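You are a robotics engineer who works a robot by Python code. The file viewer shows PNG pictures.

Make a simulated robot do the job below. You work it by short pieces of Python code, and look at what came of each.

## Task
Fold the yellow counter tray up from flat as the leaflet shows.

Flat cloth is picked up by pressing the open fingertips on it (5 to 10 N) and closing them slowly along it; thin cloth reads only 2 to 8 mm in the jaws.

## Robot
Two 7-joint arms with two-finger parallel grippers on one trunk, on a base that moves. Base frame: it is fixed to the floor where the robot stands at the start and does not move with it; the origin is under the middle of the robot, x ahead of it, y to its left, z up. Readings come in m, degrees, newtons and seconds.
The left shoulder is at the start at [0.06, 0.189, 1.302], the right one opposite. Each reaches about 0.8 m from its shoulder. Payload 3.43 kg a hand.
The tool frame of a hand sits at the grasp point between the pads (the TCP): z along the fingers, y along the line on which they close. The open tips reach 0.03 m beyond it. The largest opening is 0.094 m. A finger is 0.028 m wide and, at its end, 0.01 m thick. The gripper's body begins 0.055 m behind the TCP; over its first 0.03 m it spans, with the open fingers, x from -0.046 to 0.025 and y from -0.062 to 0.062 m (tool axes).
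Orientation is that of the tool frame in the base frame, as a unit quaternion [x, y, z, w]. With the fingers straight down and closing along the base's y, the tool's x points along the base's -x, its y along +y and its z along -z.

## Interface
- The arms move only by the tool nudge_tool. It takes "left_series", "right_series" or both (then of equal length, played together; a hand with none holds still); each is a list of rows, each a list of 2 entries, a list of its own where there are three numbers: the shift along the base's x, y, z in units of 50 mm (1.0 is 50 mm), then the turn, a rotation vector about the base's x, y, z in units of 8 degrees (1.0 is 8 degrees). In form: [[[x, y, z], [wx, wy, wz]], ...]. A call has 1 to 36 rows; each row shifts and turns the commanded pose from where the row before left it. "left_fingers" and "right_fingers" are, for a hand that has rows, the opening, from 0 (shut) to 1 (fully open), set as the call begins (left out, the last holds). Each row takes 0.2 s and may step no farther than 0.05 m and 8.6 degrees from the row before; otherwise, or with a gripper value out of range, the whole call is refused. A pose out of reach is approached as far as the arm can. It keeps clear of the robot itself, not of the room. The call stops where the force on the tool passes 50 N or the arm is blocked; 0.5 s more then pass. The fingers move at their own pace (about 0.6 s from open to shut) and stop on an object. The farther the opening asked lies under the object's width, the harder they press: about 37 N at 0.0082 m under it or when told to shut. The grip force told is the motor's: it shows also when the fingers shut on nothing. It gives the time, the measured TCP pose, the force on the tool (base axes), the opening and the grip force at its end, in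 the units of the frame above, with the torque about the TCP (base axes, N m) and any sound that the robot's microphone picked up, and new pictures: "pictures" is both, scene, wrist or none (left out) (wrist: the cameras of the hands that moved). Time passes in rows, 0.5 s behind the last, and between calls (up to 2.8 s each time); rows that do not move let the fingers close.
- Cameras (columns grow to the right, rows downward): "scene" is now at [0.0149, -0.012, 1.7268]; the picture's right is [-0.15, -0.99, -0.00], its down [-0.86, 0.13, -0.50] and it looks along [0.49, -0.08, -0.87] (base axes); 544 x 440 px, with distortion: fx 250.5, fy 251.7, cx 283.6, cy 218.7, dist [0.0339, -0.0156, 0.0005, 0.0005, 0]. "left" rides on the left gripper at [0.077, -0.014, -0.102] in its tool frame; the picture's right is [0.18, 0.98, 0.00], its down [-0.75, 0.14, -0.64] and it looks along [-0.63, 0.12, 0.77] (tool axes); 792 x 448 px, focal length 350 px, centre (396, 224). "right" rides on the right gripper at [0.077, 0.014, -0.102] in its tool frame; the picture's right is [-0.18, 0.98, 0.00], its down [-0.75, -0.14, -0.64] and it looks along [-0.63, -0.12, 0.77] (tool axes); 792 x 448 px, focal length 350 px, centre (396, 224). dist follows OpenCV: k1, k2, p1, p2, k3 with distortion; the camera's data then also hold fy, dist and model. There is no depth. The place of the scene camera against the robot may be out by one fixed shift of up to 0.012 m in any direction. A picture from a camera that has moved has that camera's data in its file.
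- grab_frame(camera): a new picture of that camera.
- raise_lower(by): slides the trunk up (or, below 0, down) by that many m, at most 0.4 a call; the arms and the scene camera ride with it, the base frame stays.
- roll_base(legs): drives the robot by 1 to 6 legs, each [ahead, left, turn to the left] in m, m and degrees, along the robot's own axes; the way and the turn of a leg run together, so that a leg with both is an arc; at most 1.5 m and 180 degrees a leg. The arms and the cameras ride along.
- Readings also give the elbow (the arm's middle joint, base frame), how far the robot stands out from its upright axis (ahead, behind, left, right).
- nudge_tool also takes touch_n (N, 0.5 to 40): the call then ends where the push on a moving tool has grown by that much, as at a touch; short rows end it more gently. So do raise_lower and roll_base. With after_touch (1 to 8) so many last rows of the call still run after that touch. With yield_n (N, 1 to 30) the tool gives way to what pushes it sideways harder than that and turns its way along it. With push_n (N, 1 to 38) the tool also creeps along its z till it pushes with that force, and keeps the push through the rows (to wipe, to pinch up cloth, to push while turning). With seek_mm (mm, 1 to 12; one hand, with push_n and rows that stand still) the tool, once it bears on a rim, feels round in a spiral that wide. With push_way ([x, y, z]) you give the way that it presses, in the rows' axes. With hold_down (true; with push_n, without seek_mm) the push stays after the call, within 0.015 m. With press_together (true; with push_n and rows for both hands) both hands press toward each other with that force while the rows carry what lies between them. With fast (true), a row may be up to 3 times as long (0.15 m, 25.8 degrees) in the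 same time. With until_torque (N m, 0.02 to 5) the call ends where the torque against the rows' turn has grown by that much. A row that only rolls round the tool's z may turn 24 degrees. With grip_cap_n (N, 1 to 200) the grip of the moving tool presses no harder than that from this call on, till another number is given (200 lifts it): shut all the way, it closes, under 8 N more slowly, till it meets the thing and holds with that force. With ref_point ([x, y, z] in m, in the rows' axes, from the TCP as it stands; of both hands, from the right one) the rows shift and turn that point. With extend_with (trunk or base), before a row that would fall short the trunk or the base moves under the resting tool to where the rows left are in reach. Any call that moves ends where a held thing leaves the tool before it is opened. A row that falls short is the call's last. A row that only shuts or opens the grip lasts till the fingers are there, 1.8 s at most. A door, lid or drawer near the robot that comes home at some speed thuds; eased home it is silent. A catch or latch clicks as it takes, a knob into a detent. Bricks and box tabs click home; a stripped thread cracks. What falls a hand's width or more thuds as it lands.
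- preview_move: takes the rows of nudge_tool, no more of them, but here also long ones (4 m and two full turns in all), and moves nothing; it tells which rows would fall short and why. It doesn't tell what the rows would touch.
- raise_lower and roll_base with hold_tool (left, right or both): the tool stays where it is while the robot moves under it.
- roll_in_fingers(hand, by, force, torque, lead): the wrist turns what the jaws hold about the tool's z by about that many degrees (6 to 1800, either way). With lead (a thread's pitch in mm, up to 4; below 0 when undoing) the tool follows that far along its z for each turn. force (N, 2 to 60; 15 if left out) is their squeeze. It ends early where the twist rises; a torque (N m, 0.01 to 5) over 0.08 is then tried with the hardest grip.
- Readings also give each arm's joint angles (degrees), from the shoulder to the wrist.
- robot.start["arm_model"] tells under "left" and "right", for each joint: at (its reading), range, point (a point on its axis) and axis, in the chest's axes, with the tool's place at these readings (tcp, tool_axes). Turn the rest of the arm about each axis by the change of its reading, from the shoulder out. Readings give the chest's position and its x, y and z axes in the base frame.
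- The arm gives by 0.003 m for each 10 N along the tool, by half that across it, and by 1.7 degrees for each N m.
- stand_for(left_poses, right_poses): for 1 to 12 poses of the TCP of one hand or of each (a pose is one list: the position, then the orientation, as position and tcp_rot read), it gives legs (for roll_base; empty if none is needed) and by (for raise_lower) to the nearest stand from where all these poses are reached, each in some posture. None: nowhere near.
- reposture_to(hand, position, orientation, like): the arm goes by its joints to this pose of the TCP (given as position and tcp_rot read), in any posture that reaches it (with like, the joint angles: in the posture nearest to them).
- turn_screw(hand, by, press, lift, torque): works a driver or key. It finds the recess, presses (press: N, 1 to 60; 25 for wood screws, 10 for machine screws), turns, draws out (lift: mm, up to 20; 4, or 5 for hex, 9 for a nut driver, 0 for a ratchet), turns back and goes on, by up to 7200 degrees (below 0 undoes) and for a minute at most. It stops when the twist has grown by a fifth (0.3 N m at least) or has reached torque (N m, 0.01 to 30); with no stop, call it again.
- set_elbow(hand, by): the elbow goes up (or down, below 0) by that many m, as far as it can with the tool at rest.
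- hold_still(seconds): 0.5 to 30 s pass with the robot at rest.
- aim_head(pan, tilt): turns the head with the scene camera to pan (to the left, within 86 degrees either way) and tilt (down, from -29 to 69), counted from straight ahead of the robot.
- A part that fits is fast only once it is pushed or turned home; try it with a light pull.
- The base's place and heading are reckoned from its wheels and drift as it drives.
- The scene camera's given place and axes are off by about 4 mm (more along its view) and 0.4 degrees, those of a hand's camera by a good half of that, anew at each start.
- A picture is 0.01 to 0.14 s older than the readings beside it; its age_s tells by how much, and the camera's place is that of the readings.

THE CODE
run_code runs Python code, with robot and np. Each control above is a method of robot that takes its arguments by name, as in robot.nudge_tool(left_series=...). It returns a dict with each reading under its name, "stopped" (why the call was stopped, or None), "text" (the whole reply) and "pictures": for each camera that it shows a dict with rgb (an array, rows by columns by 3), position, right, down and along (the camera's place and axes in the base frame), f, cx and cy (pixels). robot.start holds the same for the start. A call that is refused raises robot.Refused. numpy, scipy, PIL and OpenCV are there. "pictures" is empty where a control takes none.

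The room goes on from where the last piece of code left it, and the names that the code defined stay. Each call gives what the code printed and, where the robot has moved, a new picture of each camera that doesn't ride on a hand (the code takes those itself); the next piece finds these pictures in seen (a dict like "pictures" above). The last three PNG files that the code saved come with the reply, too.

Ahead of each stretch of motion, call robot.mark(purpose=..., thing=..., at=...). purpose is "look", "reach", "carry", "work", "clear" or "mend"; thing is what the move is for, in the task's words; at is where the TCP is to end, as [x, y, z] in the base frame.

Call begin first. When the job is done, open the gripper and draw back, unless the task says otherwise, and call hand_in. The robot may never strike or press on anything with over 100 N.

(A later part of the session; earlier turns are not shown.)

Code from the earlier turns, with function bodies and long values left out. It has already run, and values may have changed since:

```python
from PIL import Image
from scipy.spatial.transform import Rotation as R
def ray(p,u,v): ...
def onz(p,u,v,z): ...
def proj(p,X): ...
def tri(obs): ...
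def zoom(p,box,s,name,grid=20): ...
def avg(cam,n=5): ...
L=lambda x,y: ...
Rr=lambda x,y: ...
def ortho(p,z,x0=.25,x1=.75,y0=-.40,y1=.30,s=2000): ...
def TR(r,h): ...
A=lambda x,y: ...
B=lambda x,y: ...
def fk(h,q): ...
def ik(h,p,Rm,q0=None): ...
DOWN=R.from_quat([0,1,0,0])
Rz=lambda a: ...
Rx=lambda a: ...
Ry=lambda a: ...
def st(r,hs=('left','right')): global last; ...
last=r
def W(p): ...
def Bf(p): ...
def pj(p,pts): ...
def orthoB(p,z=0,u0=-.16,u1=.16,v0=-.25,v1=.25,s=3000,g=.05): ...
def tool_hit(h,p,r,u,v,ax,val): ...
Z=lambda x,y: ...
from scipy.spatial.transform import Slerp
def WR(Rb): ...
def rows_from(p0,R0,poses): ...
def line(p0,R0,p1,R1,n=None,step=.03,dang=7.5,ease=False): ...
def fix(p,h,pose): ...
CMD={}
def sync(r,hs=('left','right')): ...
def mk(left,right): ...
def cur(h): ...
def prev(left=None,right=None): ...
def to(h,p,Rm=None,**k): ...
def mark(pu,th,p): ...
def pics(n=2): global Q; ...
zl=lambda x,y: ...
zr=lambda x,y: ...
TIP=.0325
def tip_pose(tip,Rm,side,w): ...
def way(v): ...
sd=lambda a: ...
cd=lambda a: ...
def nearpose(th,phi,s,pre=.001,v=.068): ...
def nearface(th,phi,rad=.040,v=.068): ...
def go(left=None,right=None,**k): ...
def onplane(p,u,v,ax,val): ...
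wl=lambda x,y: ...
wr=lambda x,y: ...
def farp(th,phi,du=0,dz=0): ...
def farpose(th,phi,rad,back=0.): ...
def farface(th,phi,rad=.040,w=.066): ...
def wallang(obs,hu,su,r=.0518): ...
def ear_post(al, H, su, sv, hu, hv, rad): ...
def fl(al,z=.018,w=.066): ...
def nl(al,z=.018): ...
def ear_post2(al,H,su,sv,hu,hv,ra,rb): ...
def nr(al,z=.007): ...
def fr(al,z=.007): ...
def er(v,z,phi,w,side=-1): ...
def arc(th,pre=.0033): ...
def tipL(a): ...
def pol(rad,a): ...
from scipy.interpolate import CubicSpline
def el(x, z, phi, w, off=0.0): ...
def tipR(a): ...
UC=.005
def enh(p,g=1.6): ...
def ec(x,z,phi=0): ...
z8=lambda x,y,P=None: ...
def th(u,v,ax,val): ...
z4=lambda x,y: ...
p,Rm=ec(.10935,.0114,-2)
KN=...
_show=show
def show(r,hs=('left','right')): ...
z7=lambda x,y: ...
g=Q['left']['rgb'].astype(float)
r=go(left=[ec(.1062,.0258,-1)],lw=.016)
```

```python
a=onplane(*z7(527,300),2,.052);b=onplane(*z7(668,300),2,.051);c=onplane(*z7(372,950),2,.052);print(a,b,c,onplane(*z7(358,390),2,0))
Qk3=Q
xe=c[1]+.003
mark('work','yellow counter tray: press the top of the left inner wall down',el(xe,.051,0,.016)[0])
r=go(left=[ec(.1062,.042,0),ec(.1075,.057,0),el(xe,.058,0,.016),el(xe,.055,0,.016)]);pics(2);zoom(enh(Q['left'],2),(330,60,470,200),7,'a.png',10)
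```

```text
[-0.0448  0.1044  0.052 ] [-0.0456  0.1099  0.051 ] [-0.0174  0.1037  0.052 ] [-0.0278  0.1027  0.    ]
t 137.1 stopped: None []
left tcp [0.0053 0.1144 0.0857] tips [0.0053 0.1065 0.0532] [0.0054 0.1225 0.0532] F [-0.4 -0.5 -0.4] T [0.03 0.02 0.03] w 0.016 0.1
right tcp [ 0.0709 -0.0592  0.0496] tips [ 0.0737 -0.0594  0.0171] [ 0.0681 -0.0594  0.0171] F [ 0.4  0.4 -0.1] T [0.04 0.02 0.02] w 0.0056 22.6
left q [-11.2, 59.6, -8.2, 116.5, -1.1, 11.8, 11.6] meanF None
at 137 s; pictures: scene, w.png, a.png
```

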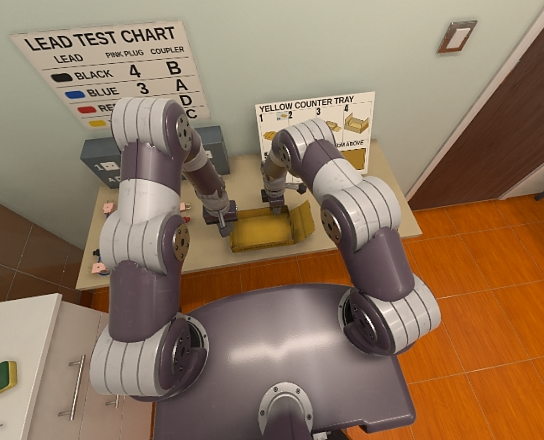

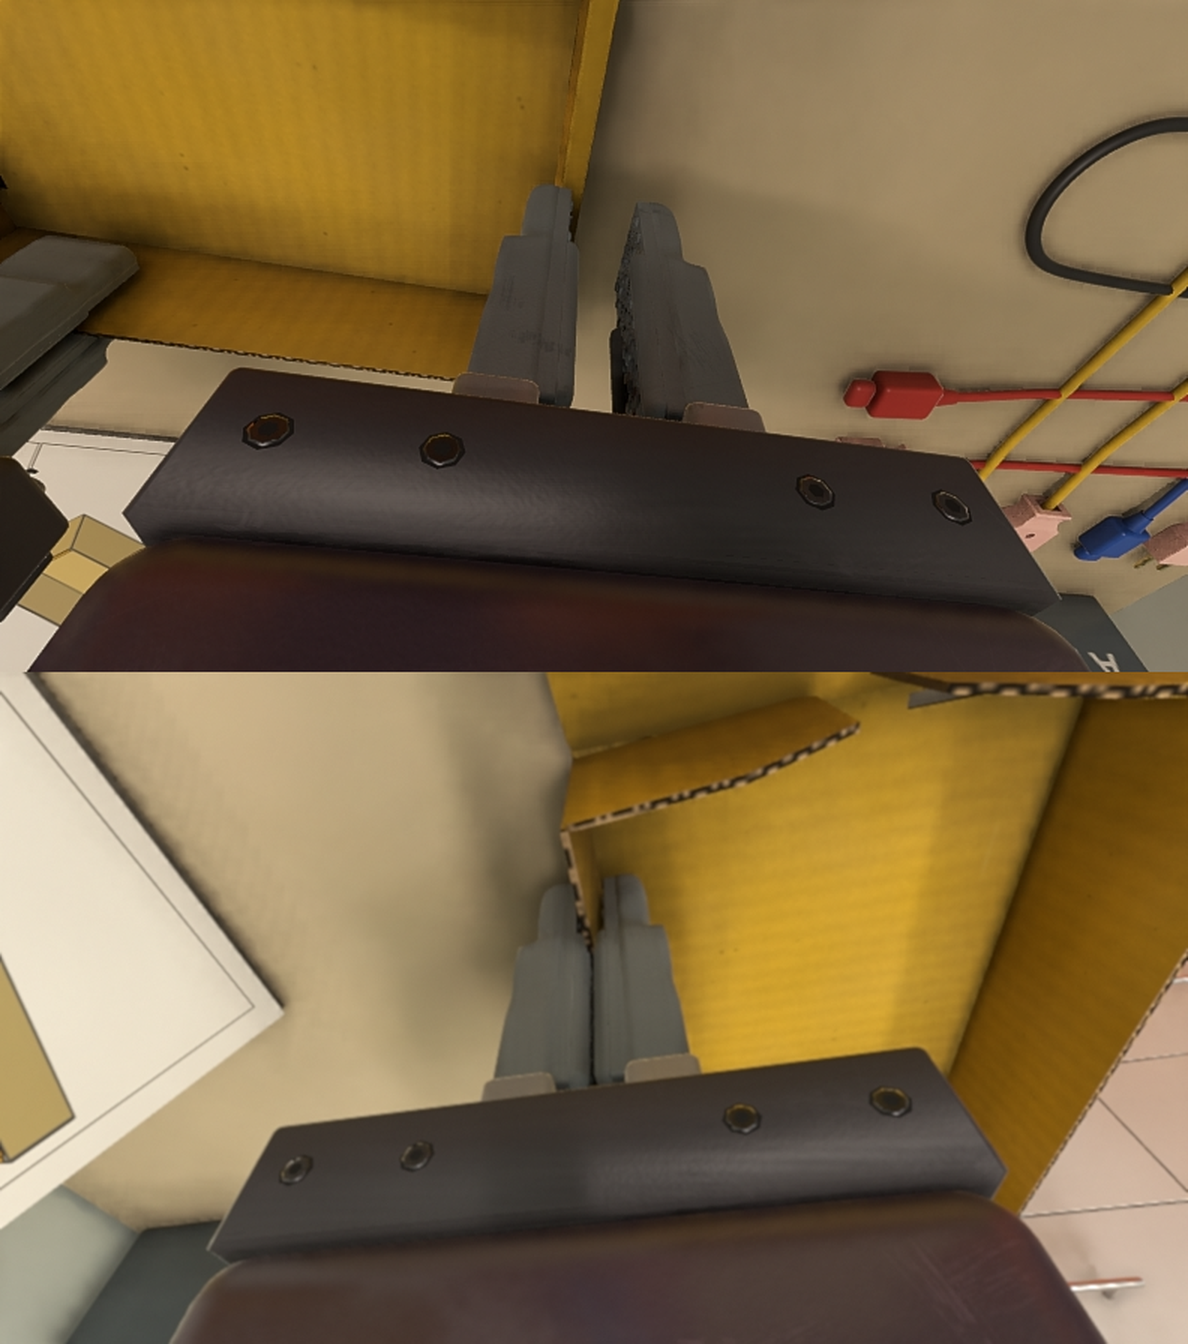

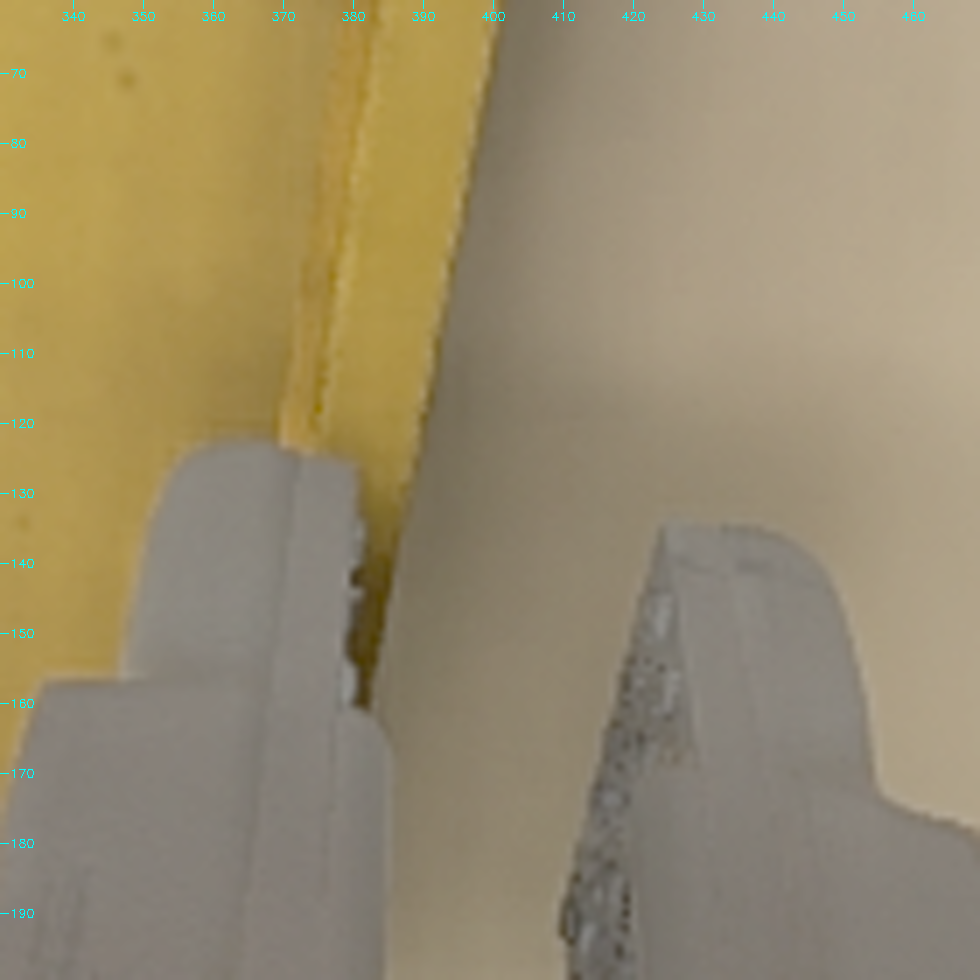

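```python
import inspect
print(cur('left'),cur('right'))
pics(1)
```

```text
(array([0.005 , 0.1147, 0.0875]), Rotation.from_matrix(array([[-1.,  0.,  0.],
                            [ 0.,  1.,  0.],
                            [ 0.,  0., -1.]]))) (array([ 0.0712, -0.06  ,  0.0495]), Rotation.from_matrix(array([[ 0.0035, -1.    ,  0.    ],
                            [-1.    , -0.0035,  0.    ],
                            [-0.    ,  0.    , -1.    ]])))
at 137 s; pictures: w.png
```

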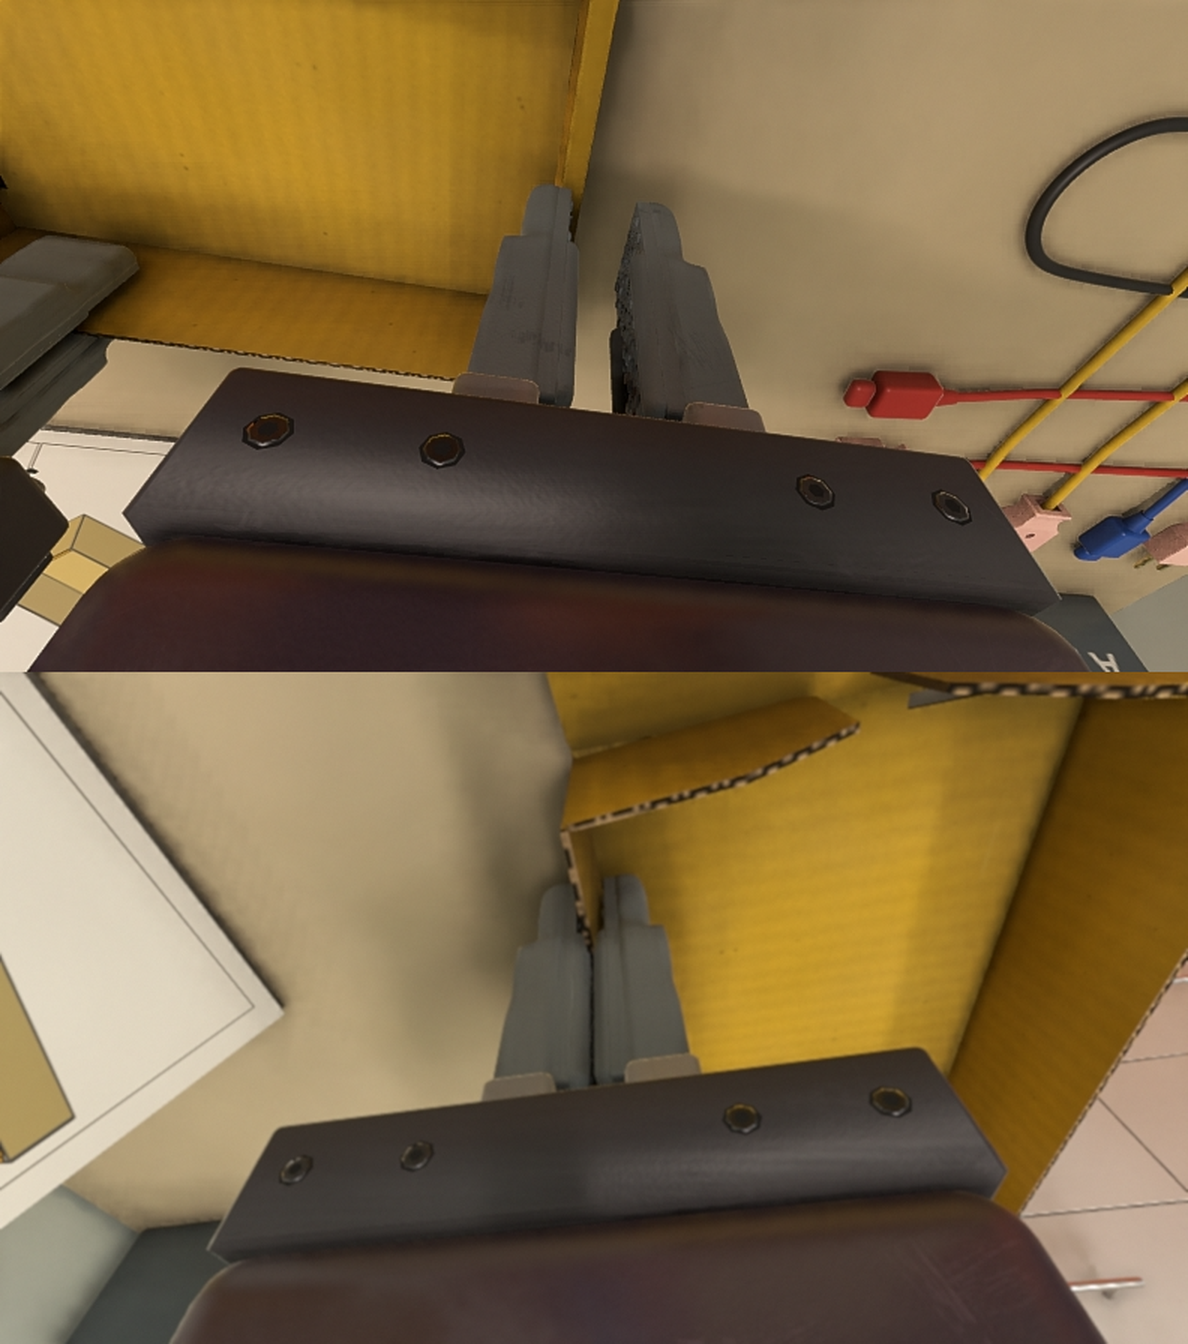

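```python
print(KN)
print(last['text'])
s=Q['scene']['rgb'];Image.fromarray(s).resize((1632,1320),Image.LANCZOS).save('s.png')
Image.fromarray(Q['left']['rgb'][0:180,300:480]).resize((1080,1080),Image.LANCZOS).save('z.png')
```

```text
{'joint angles', 'chest axes', "left joints allow a turn about the tool's z of", 'tcp_rot', 'head pan, tilt', 'torque', 'trunk travel left (down, up)', 'chest position', 'force', 'stands out', 'gripper_width', 'elbow', 'mean force', 'gripper_force', 'position', "right joints allow a turn about the tool's z of", 'robot x, y, heading', 'time'}
time: 137.1
left_position: [0.5775, 0.0224, 0.8857]
left_tcp_rot: [0.147, 0.989, 0.001, 0.002]
left_force: [-0.5, -0.4, -0.4]
left_torque: [0.03, 0.01, 0.03]
left_gripper_width: 0.016
left_gripper_force: 0.1
left_joint angles: [-11.2, 59.6, -8.2, 116.5, -1.1, 11.8, 11.6]
left_elbow: [0.4943, 0.0626, 1.3503]
right_position: [0.5908, -0.1627, 0.8496]
right_tcp_rot: [-0.596, 0.803, -0.002, -0.002]
right_force: [0.5, 0.3, -0.1]
right_torque: [0.04, 0.01, 0.02]
right_gripper_width: 0.0056
right_gripper_force: 22.6
right_joint angles: [-17.0, 55.6, 25.7, 70.4, -0.5, 28.2, -72.0]
right_elbow: [0.4305, -0.1644, 1.2797]
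left joints allow a turn about the tool's z of: [180.0, -160.0]
trunk travel left (down, up): [-0.77, 0.22]
robot x, y, heading: [0.1294, 0.0315, -16.2]
stands out: [0.545, 0.258, 0.266, 0.27]
chest position: [0.1341, 0.0289, 1.1982]
chest axes: [[0.9598, -0.2806, -0.0023], [0.2806, 0.9598, -0.0001], [0.0023, -0.0006, 1.0]]
head pan, tilt: [-8.8, 60.2]
at 137 s; pictures: s.png, z.png
```

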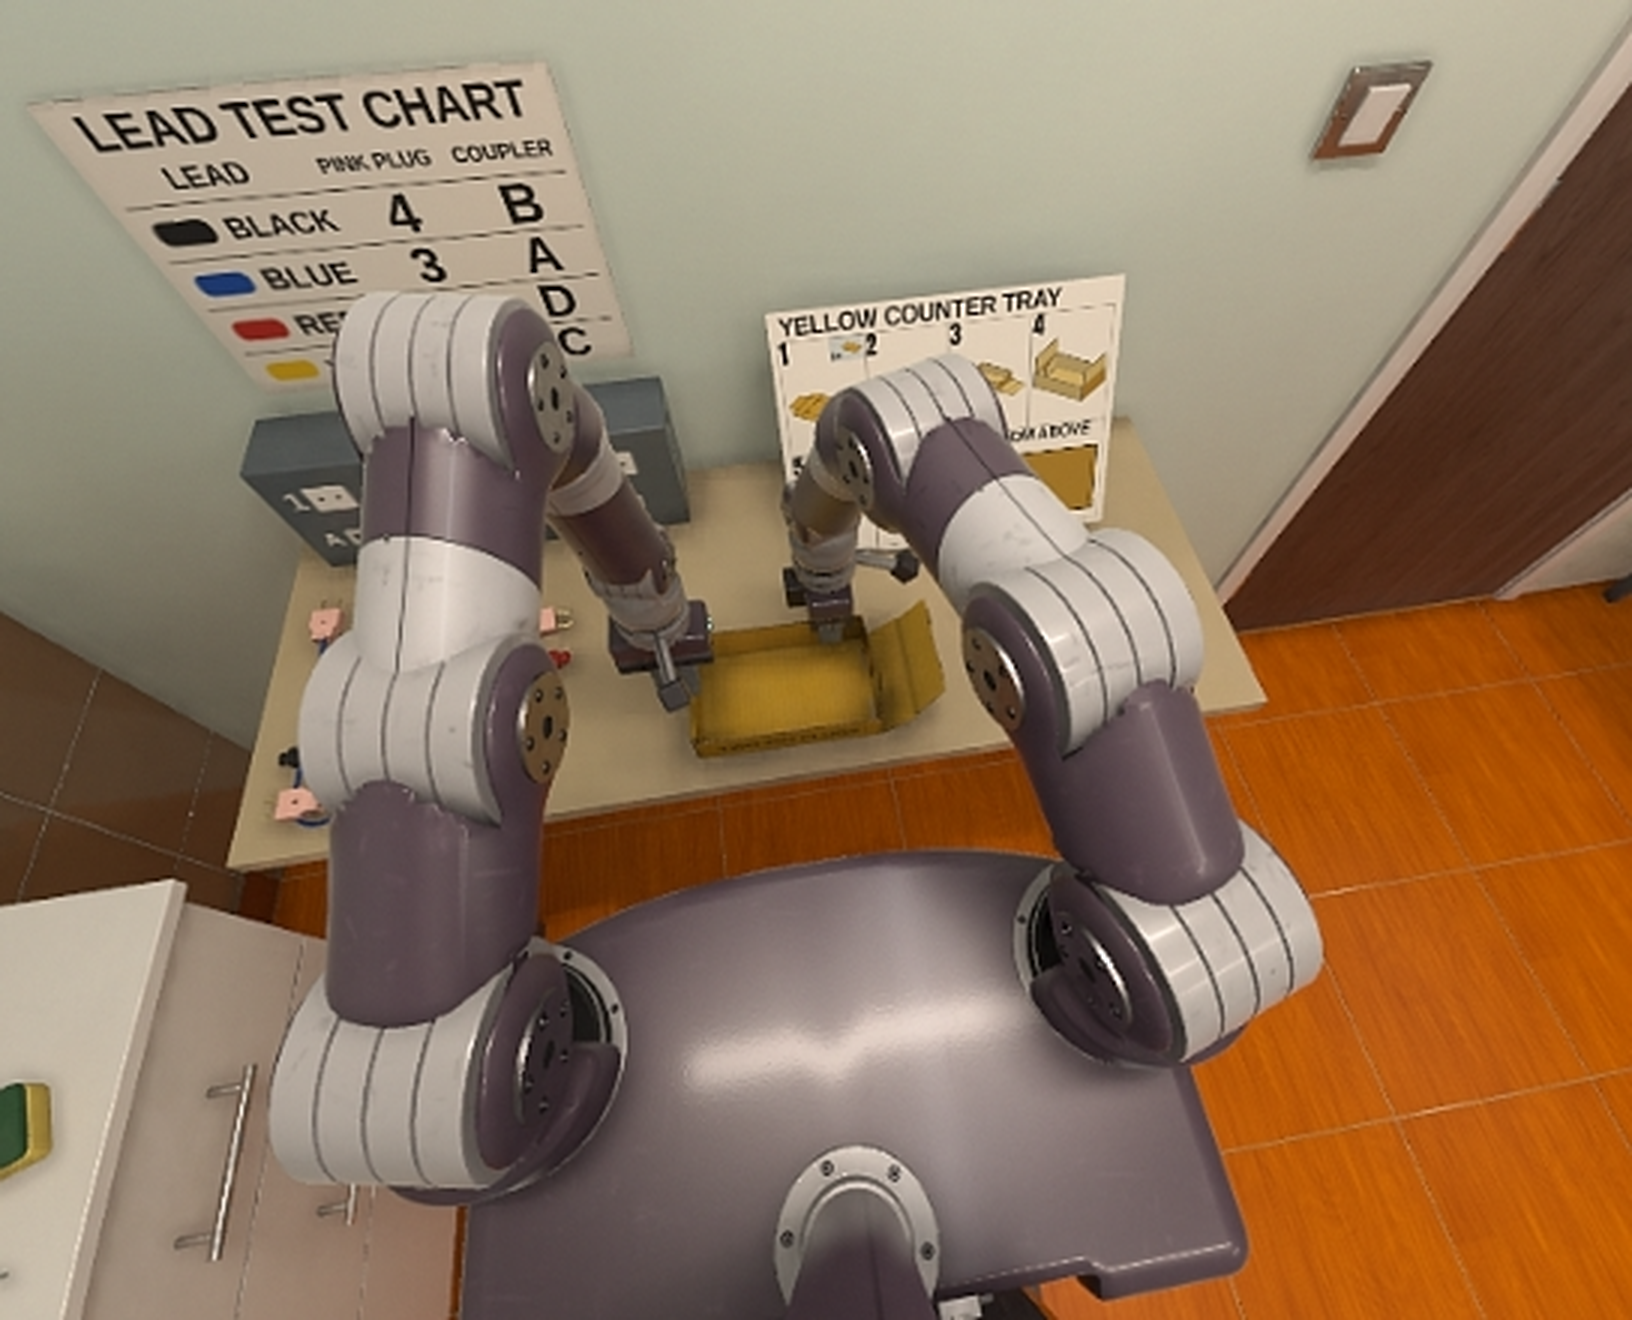

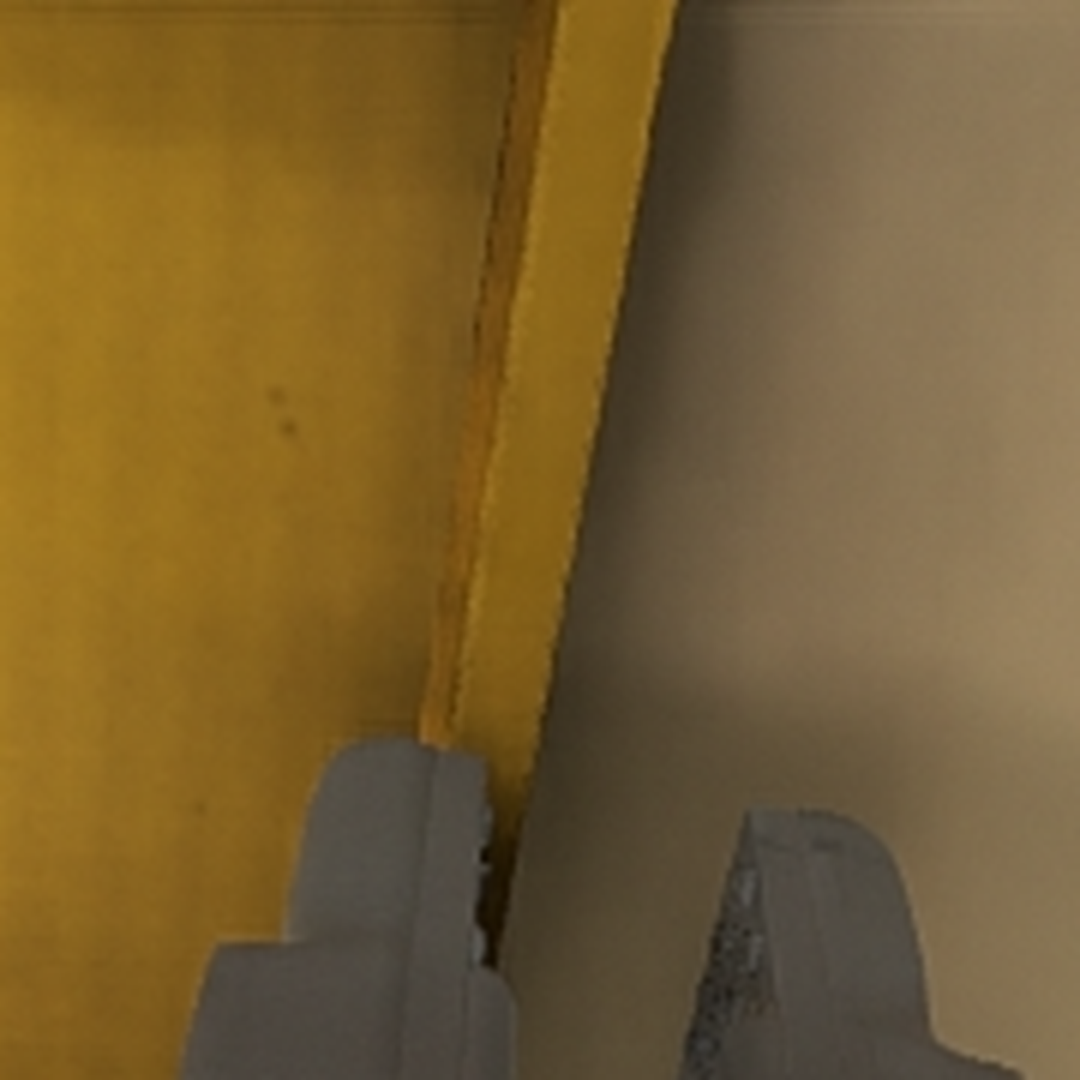

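```python
p0,R0=cur('left')
rows=[(p0-np.array([0,0,d]),R0) for d in (.0015,.003,.0045,.006,.0075,.009,.010,.010,.010)]
r=go(left=rows)
pics(2)
Image.fromarray(Q['left']['rgb'][0:180,300:480]).resize((1080,1080),Image.LANCZOS).save('z.png')
```

```text
resync left 0.0061
t 138.9 stopped: None ['heard: click, click']
left tcp [0.0062 0.1134 0.0833] tips [0.0063 0.1053 0.0508] [0.0064 0.1212 0.0508] F [-2.7  1.1 18.9] T [-0.14  0.13 -0.02] w 0.0159 0.0
right tcp [ 0.0703 -0.0593  0.0495] tips [ 0.0731 -0.0595  0.017 ] [ 0.0675 -0.0595  0.017 ] F [ 0.9 -0.3 -0.7] T [ 0.01  0.   -0.05] w 0.0056 22.8
  >> heard: click, click
left q [-11.1, 60.3, -8.0, 115.7, 0.1, 11.8, 10.2] meanF [-3.4   0.45 18.22]
at 139 s; pictures: scene, w.png, z.png
```

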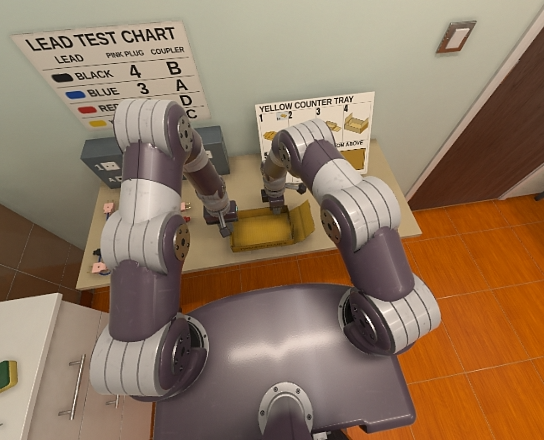

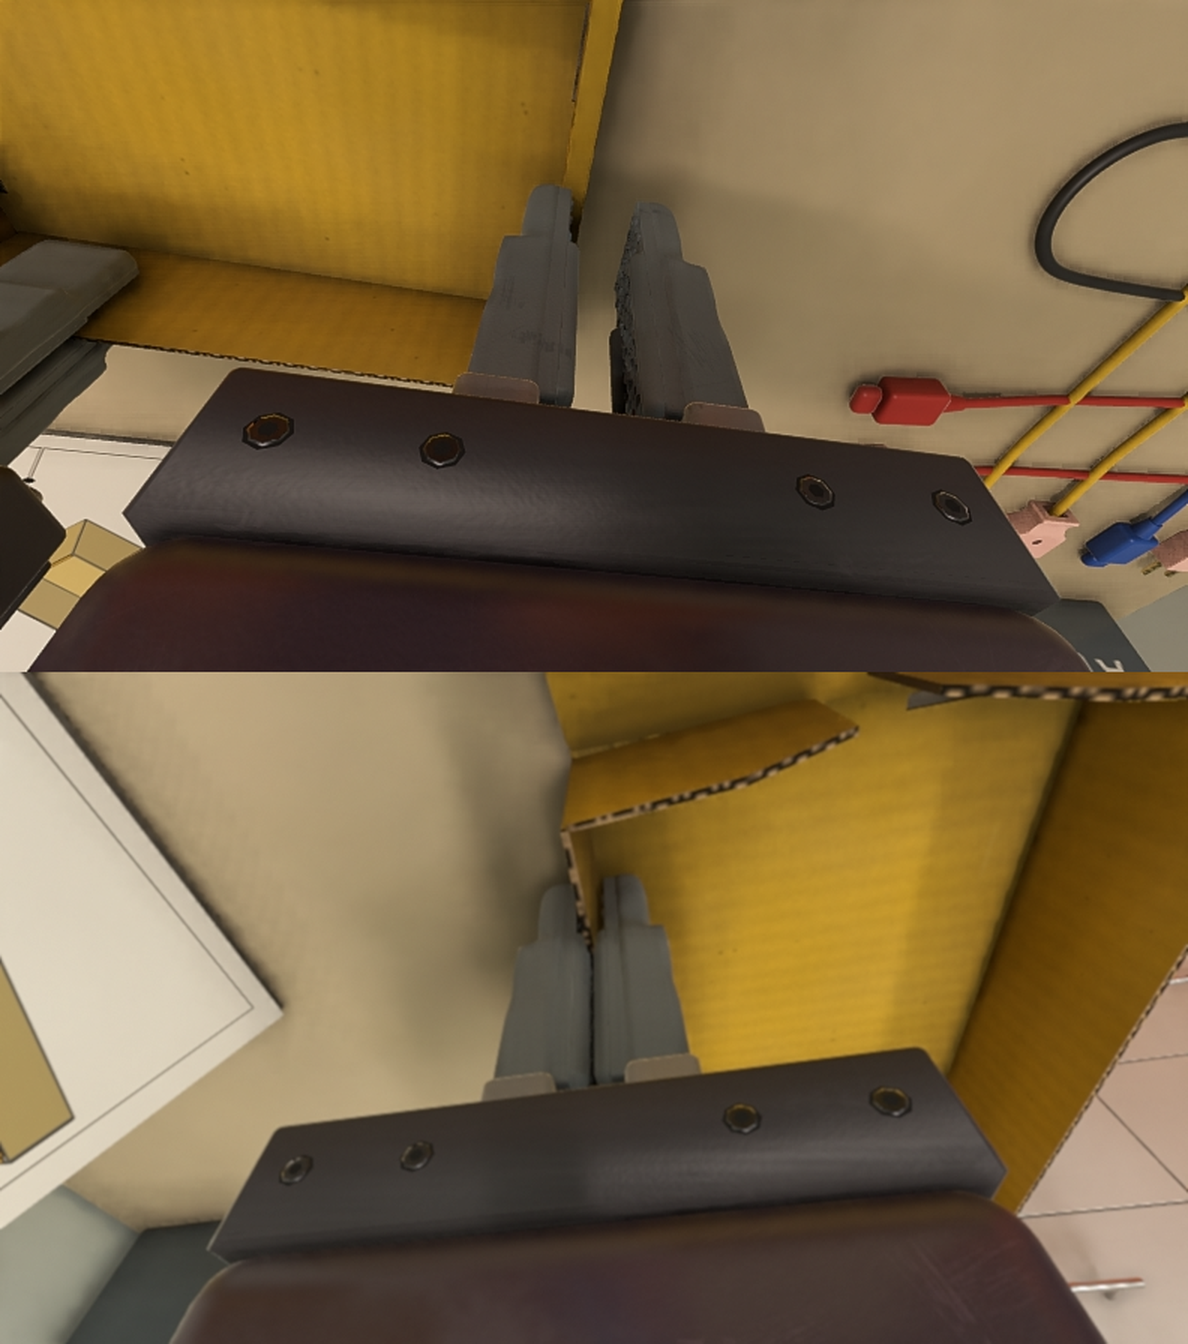

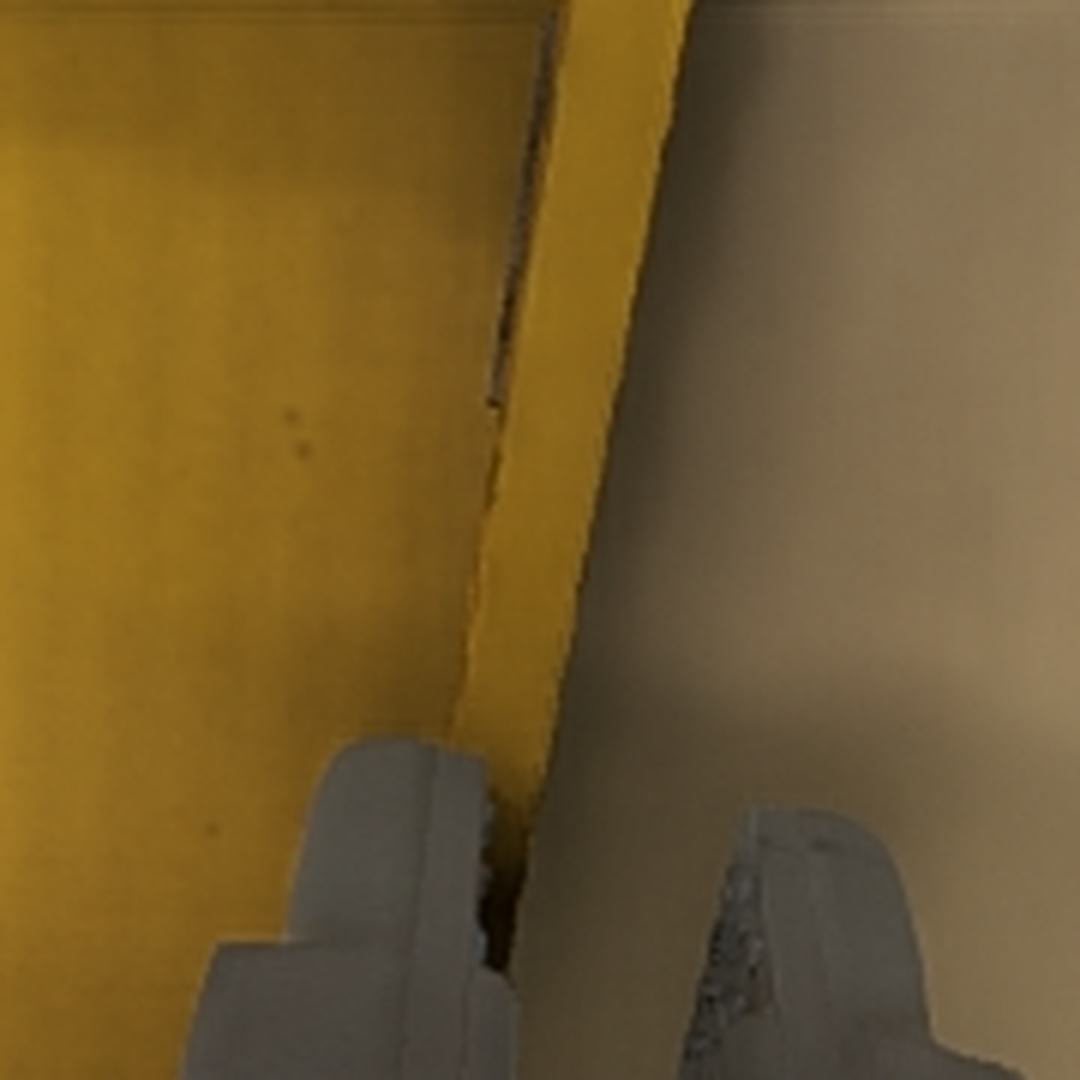

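```python
CMD['left']=(W(rows[-1][0]),WR(rows[-1][1]));LP=rows[-1]
VO=.006
def eR(x,z,phi,w,off=0.,u=None):
    Rm=Rx(phi)*DOWN;return np.array([UC if u is None else u,VO-x,z])-Rm.apply([0,w/2+off,TIP]),Rm
def cR(x,z,phi=0):
    Rm=Rx(phi)*DOWN;return np.array([UC,VO-x,z])-Rm.apply([0,0,TIP]),Rm
p0,R0=cur('right')
p1,R1=eR(.212,.078,25,.045,.0105,u=0.)
sl=Slerp([0,1],R.concatenate([R0,R1]))
cs=CubicSpline([0,2,5,10,14],[p0,p0+[0,0,.045],[.058,-.095,.135],[.018,-.195,.135],p1])
rows=[(p0,R0)]+[(cs(i),sl(max(0,(i-2)/12))) for i in range(1,15)]
rows[1]=(p0+[0,0,.02],R0)
for p,Rm in rows: print(p.round(3),(p+Rm.apply([0,.033,TIP])).round(3),(p+Rm.apply([0,-.033,TIP])).round(3))
prev(right=rows)
```

```text
[ 0.071 -0.06   0.049] [ 0.038 -0.06   0.017] [ 0.104 -0.06   0.017]
[ 0.071 -0.06   0.069] [ 0.038 -0.06   0.037] [ 0.104 -0.06   0.037]
[ 0.071 -0.06   0.094] [ 0.038 -0.06   0.062] [ 0.104 -0.06   0.062]
[ 0.068 -0.068  0.112] [ 0.035 -0.063  0.08 ] [ 0.1   -0.071  0.078]
[ 0.064 -0.08   0.125] [ 0.03  -0.069  0.095] [ 0.094 -0.086  0.091]
[ 0.058 -0.095  0.135] [ 0.025 -0.08   0.106] [ 0.086 -0.104  0.099]
[ 0.051 -0.113  0.141] [ 0.02  -0.093  0.114] [ 0.077 -0.125  0.105]
[ 0.043 -0.133  0.144] [ 0.014 -0.108  0.118] [ 0.066 -0.147  0.106]
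[ 0.034 -0.154  0.144] [ 0.008 -0.125  0.119] [ 0.055 -0.169  0.105]
[ 0.026 -0.175  0.141] [ 0.003 -0.142  0.118] [ 0.043 -0.191  0.101]
[ 0.018 -0.195  0.135] [-0.001 -0.159  0.114] [ 0.032 -0.212  0.094]
[ 0.011 -0.213  0.127] [-0.004 -0.174  0.107] [ 0.021 -0.231  0.086]
[ 0.005 -0.229  0.117] [-0.005 -0.188  0.099] [ 0.012 -0.247  0.075]
[ 0.002 -0.242  0.106] [-0.004 -0.199  0.089] [ 0.005 -0.259  0.063]
[ 0.    -0.25   0.094] [ 0.    -0.206  0.078] [-0.    -0.266  0.05 ]
every row is in reach
at 139 s; pictures: scene
```

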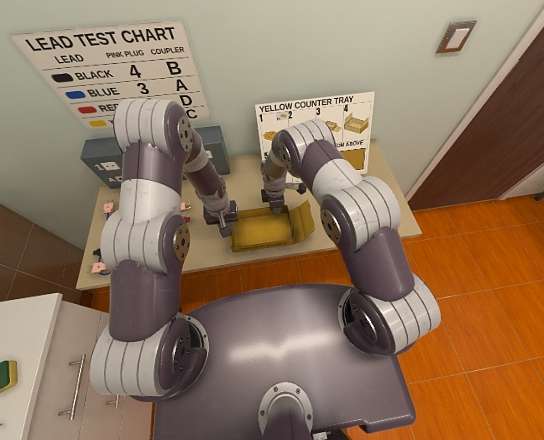

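```python
mark('reach','right end wall of the yellow counter tray',p1)
r=go(right=rows,rw=.045)
pics(2)
```

```text
t 143.4 stopped: None []
left tcp [0.0065 0.1132 0.0834] tips [0.0066 0.1052 0.0509] [0.0066 0.1211 0.0509] F [-2.6  1.  18.7] T [-0.14  0.13 -0.03] w 0.0159 0.0
right tcp [-0.0002 -0.2499  0.0928] tips [-0.0004 -0.2563  0.0539] [-0.0004 -0.216   0.0728] F [-0.1  0.3  0.8] T [-0.02  0.05  0.01] w 0.0445 0.1
right q [21.6, 41.9, 33.2, 85.8, 41.3, 36.4, -58.4] meanF None
at 143 s; pictures: scene, w.png
```

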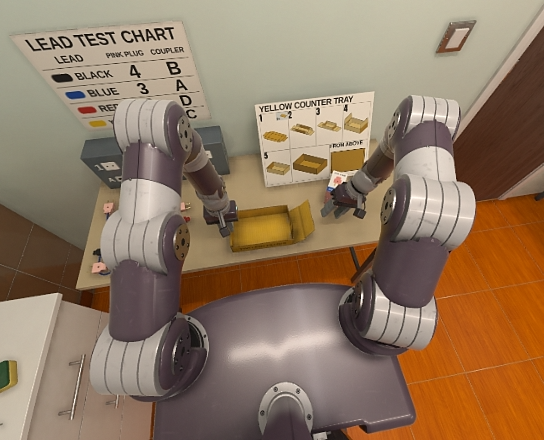

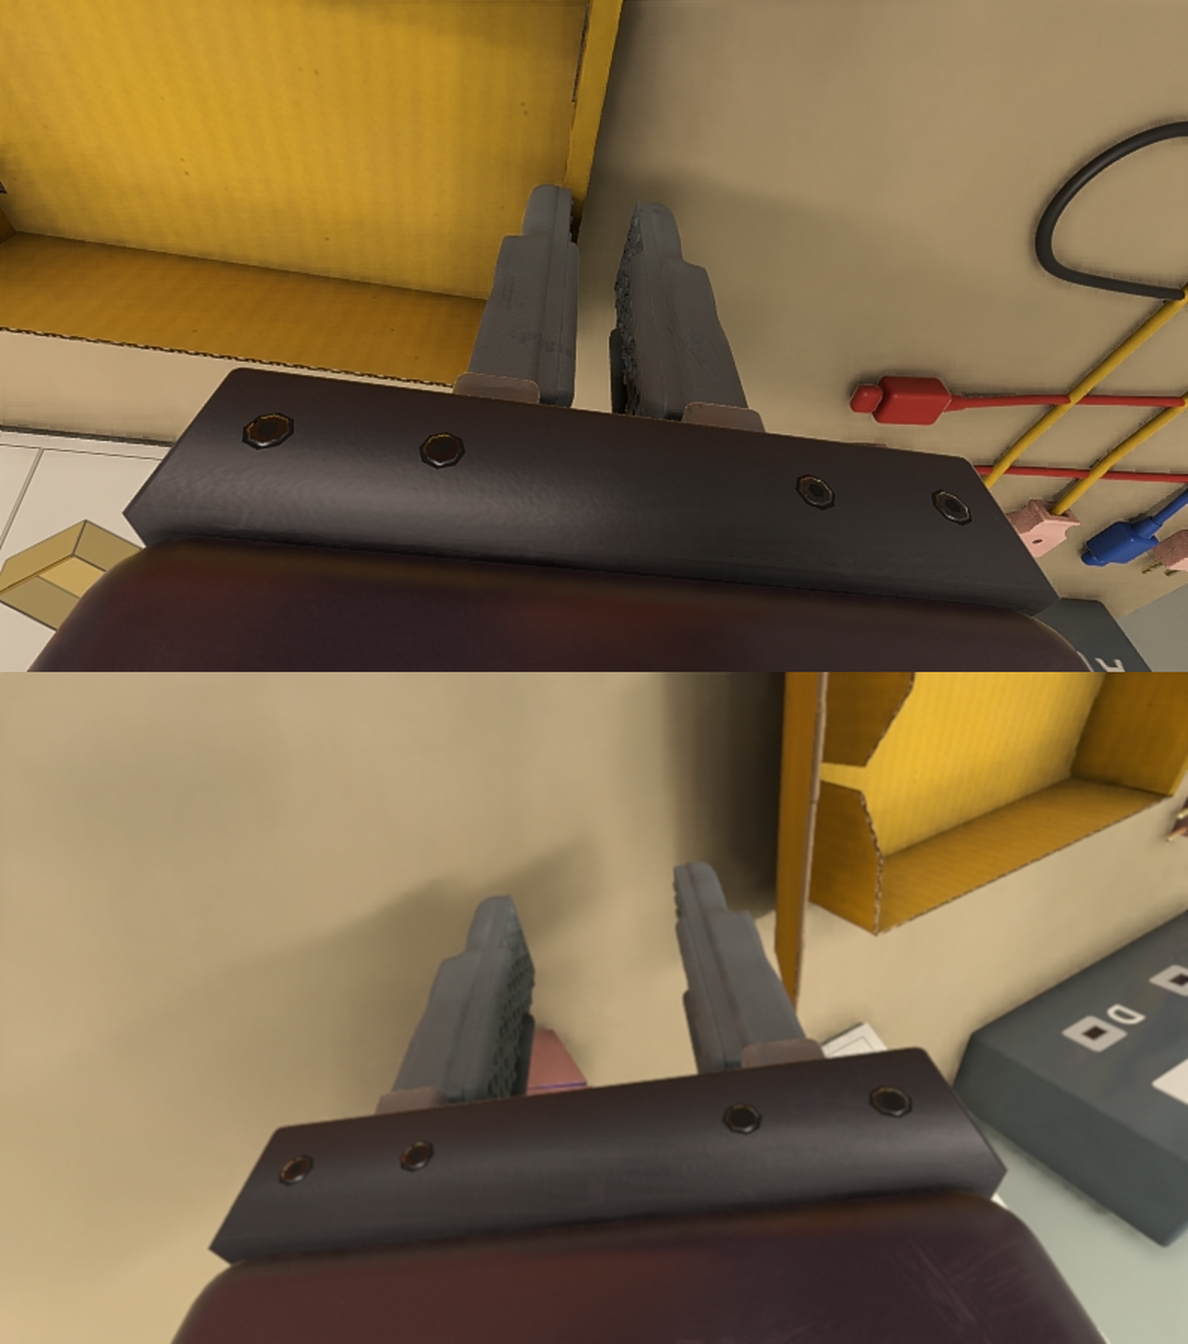

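```python
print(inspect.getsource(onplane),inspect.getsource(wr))
for n,px,ax,val in [('edge corner',(797,1005),0,.0675),('strip',(775,955),0,.0675),('tab far end',(815,797),0,.028),('far ear root top',(877,933),2,.052),('far ear root bot',(812,903),2,.0),('far ear tip top',(863,792),2,.03),('far ear kink',(881,858),2,.05),('far ear tip bot',(821,782),2,.002),('near ear tip top',(866,765),2,.03),('near ear tip bot',(822,763),2,.002),('near ear kink',(912,685),2,.05),('far left top',(1172,793),2,.052),('far left bot',(1070,778),2,0)]:
    print(n,np.round(onplane(*wr(*px),ax,val),4))
print(Bf(Q['right']['position']))
zoom(enh(Q['right'],1.3),(480,0,700,240),5,'z.png')
zoom(enh(Q['scene'],1.3),(210,170,380,270),8,'s.png')
```

```text
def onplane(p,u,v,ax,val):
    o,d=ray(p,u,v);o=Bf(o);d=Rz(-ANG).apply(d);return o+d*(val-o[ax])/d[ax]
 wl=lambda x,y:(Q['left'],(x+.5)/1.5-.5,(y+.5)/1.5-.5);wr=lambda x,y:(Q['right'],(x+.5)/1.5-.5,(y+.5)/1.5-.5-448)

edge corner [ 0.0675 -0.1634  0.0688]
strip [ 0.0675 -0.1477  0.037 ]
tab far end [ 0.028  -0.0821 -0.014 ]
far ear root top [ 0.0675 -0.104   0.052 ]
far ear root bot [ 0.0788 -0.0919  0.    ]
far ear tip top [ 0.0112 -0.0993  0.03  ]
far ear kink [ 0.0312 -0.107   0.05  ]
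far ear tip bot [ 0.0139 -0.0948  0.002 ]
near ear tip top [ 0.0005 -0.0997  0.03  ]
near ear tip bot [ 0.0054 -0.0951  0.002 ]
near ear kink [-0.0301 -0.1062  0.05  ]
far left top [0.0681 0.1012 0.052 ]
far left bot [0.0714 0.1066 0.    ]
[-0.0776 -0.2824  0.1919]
at 143 s; pictures: z.png, s.png
```

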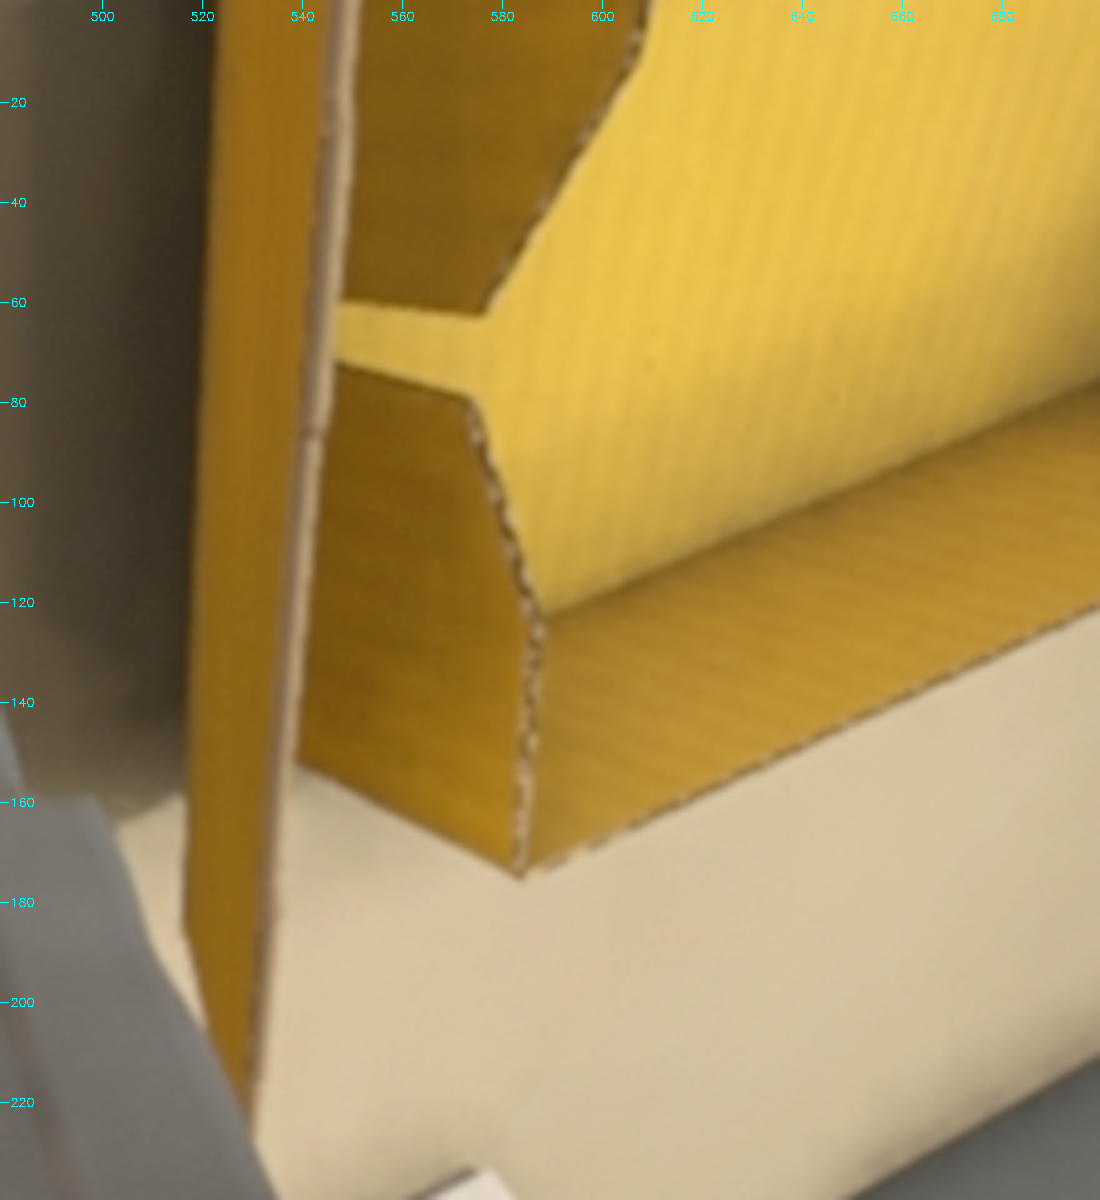

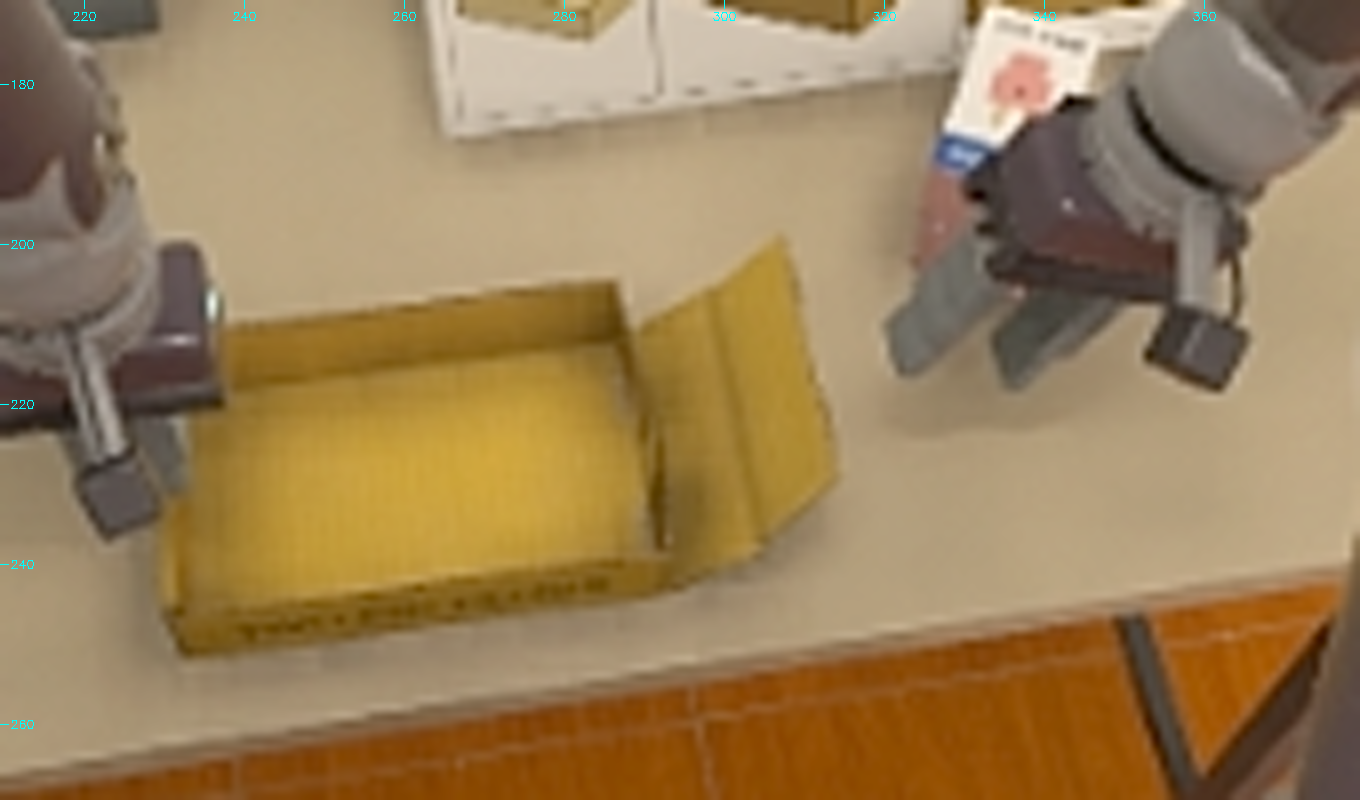

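```python
S=Q['scene'];print(Bf(S['position']))
for z in (.055,.065,.075):
    print(z,'edge',np.round(onplane(S,306.6,198.8,2,z),4),np.round(onplane(S,314.3,229,2,z),4),'wrist',np.round(onplane(Q['right'],538,130,2,z),4))
print('heel',np.round(onplane(S,320.4,213,2,.077),4))
print('corner far',np.round(onplane(S,286.3,204.6,2,.05),4),'near',np.round(onplane(S,293,238.3,2,.05),4),'nearleft',np.round(onplane(S,230,245.5,2,.05),4))
```

```text
[-0.4111 -0.0178  0.8226]
0.055 edge [ 0.0937 -0.1788  0.055 ] [-0.033  -0.1809  0.055 ] wrist [ 0.0177 -0.1502  0.055 ]
0.065 edge [ 0.0871 -0.1767  0.065 ] [-0.038  -0.1787  0.065 ] wrist [ 0.0107 -0.1599  0.065 ]
0.075 edge [ 0.0805 -0.1746  0.075 ] [-0.0429 -0.1766  0.075 ] wrist [ 0.0038 -0.1695  0.075 ]
heel [ 0.0139 -0.21    0.077 ]
corner far [ 0.083  -0.1013  0.05  ] near [-0.0545 -0.103   0.05  ] nearleft [-0.0492  0.1098  0.05  ]
at 143 s; pictures: none, as the robot has not moved
```

```python
pts=[(.196,.070),(.179,.066),(.166,.066),pol(.086,55),pol(.085,63),pol(.084,71),pol(.083,79),pol(.082,87),pol(.0805,94),pol(.0795,100),pol(.078,106),pol(.077,112)]
us=[0,.001,.002,.003,.004]+[UC]*7
rows=[eR(x,z,25,.045,.0105,u=u) for (x,z),u in zip(pts,us)]
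mark('work','fold the right end wall of the tray up and its inner wall over',rows[-1][0])
r=go(right=rows)
pics(2)
```

```text
t 146.2 stopped: None []
left tcp [0.0066 0.1132 0.0834] tips [0.0067 0.1051 0.0509] [0.0067 0.1211 0.0509] F [-2.4  1.2 18.3] T [-0.19  0.14  0.  ] w 0.016 0.0
right tcp [ 0.0045 -0.1134  0.0866] tips [ 0.0043 -0.1197  0.0478] [ 0.0045 -0.0796  0.0665] F [ 0.4 -2.1 -0.2] T [-0.01 -0.03  0.02] w 0.0443 0.1
right q [1.1, 38.3, 38.9, 86.9, 58.7, 29.5, -55.9] meanF None
at 146 s; pictures: scene, w.png
```

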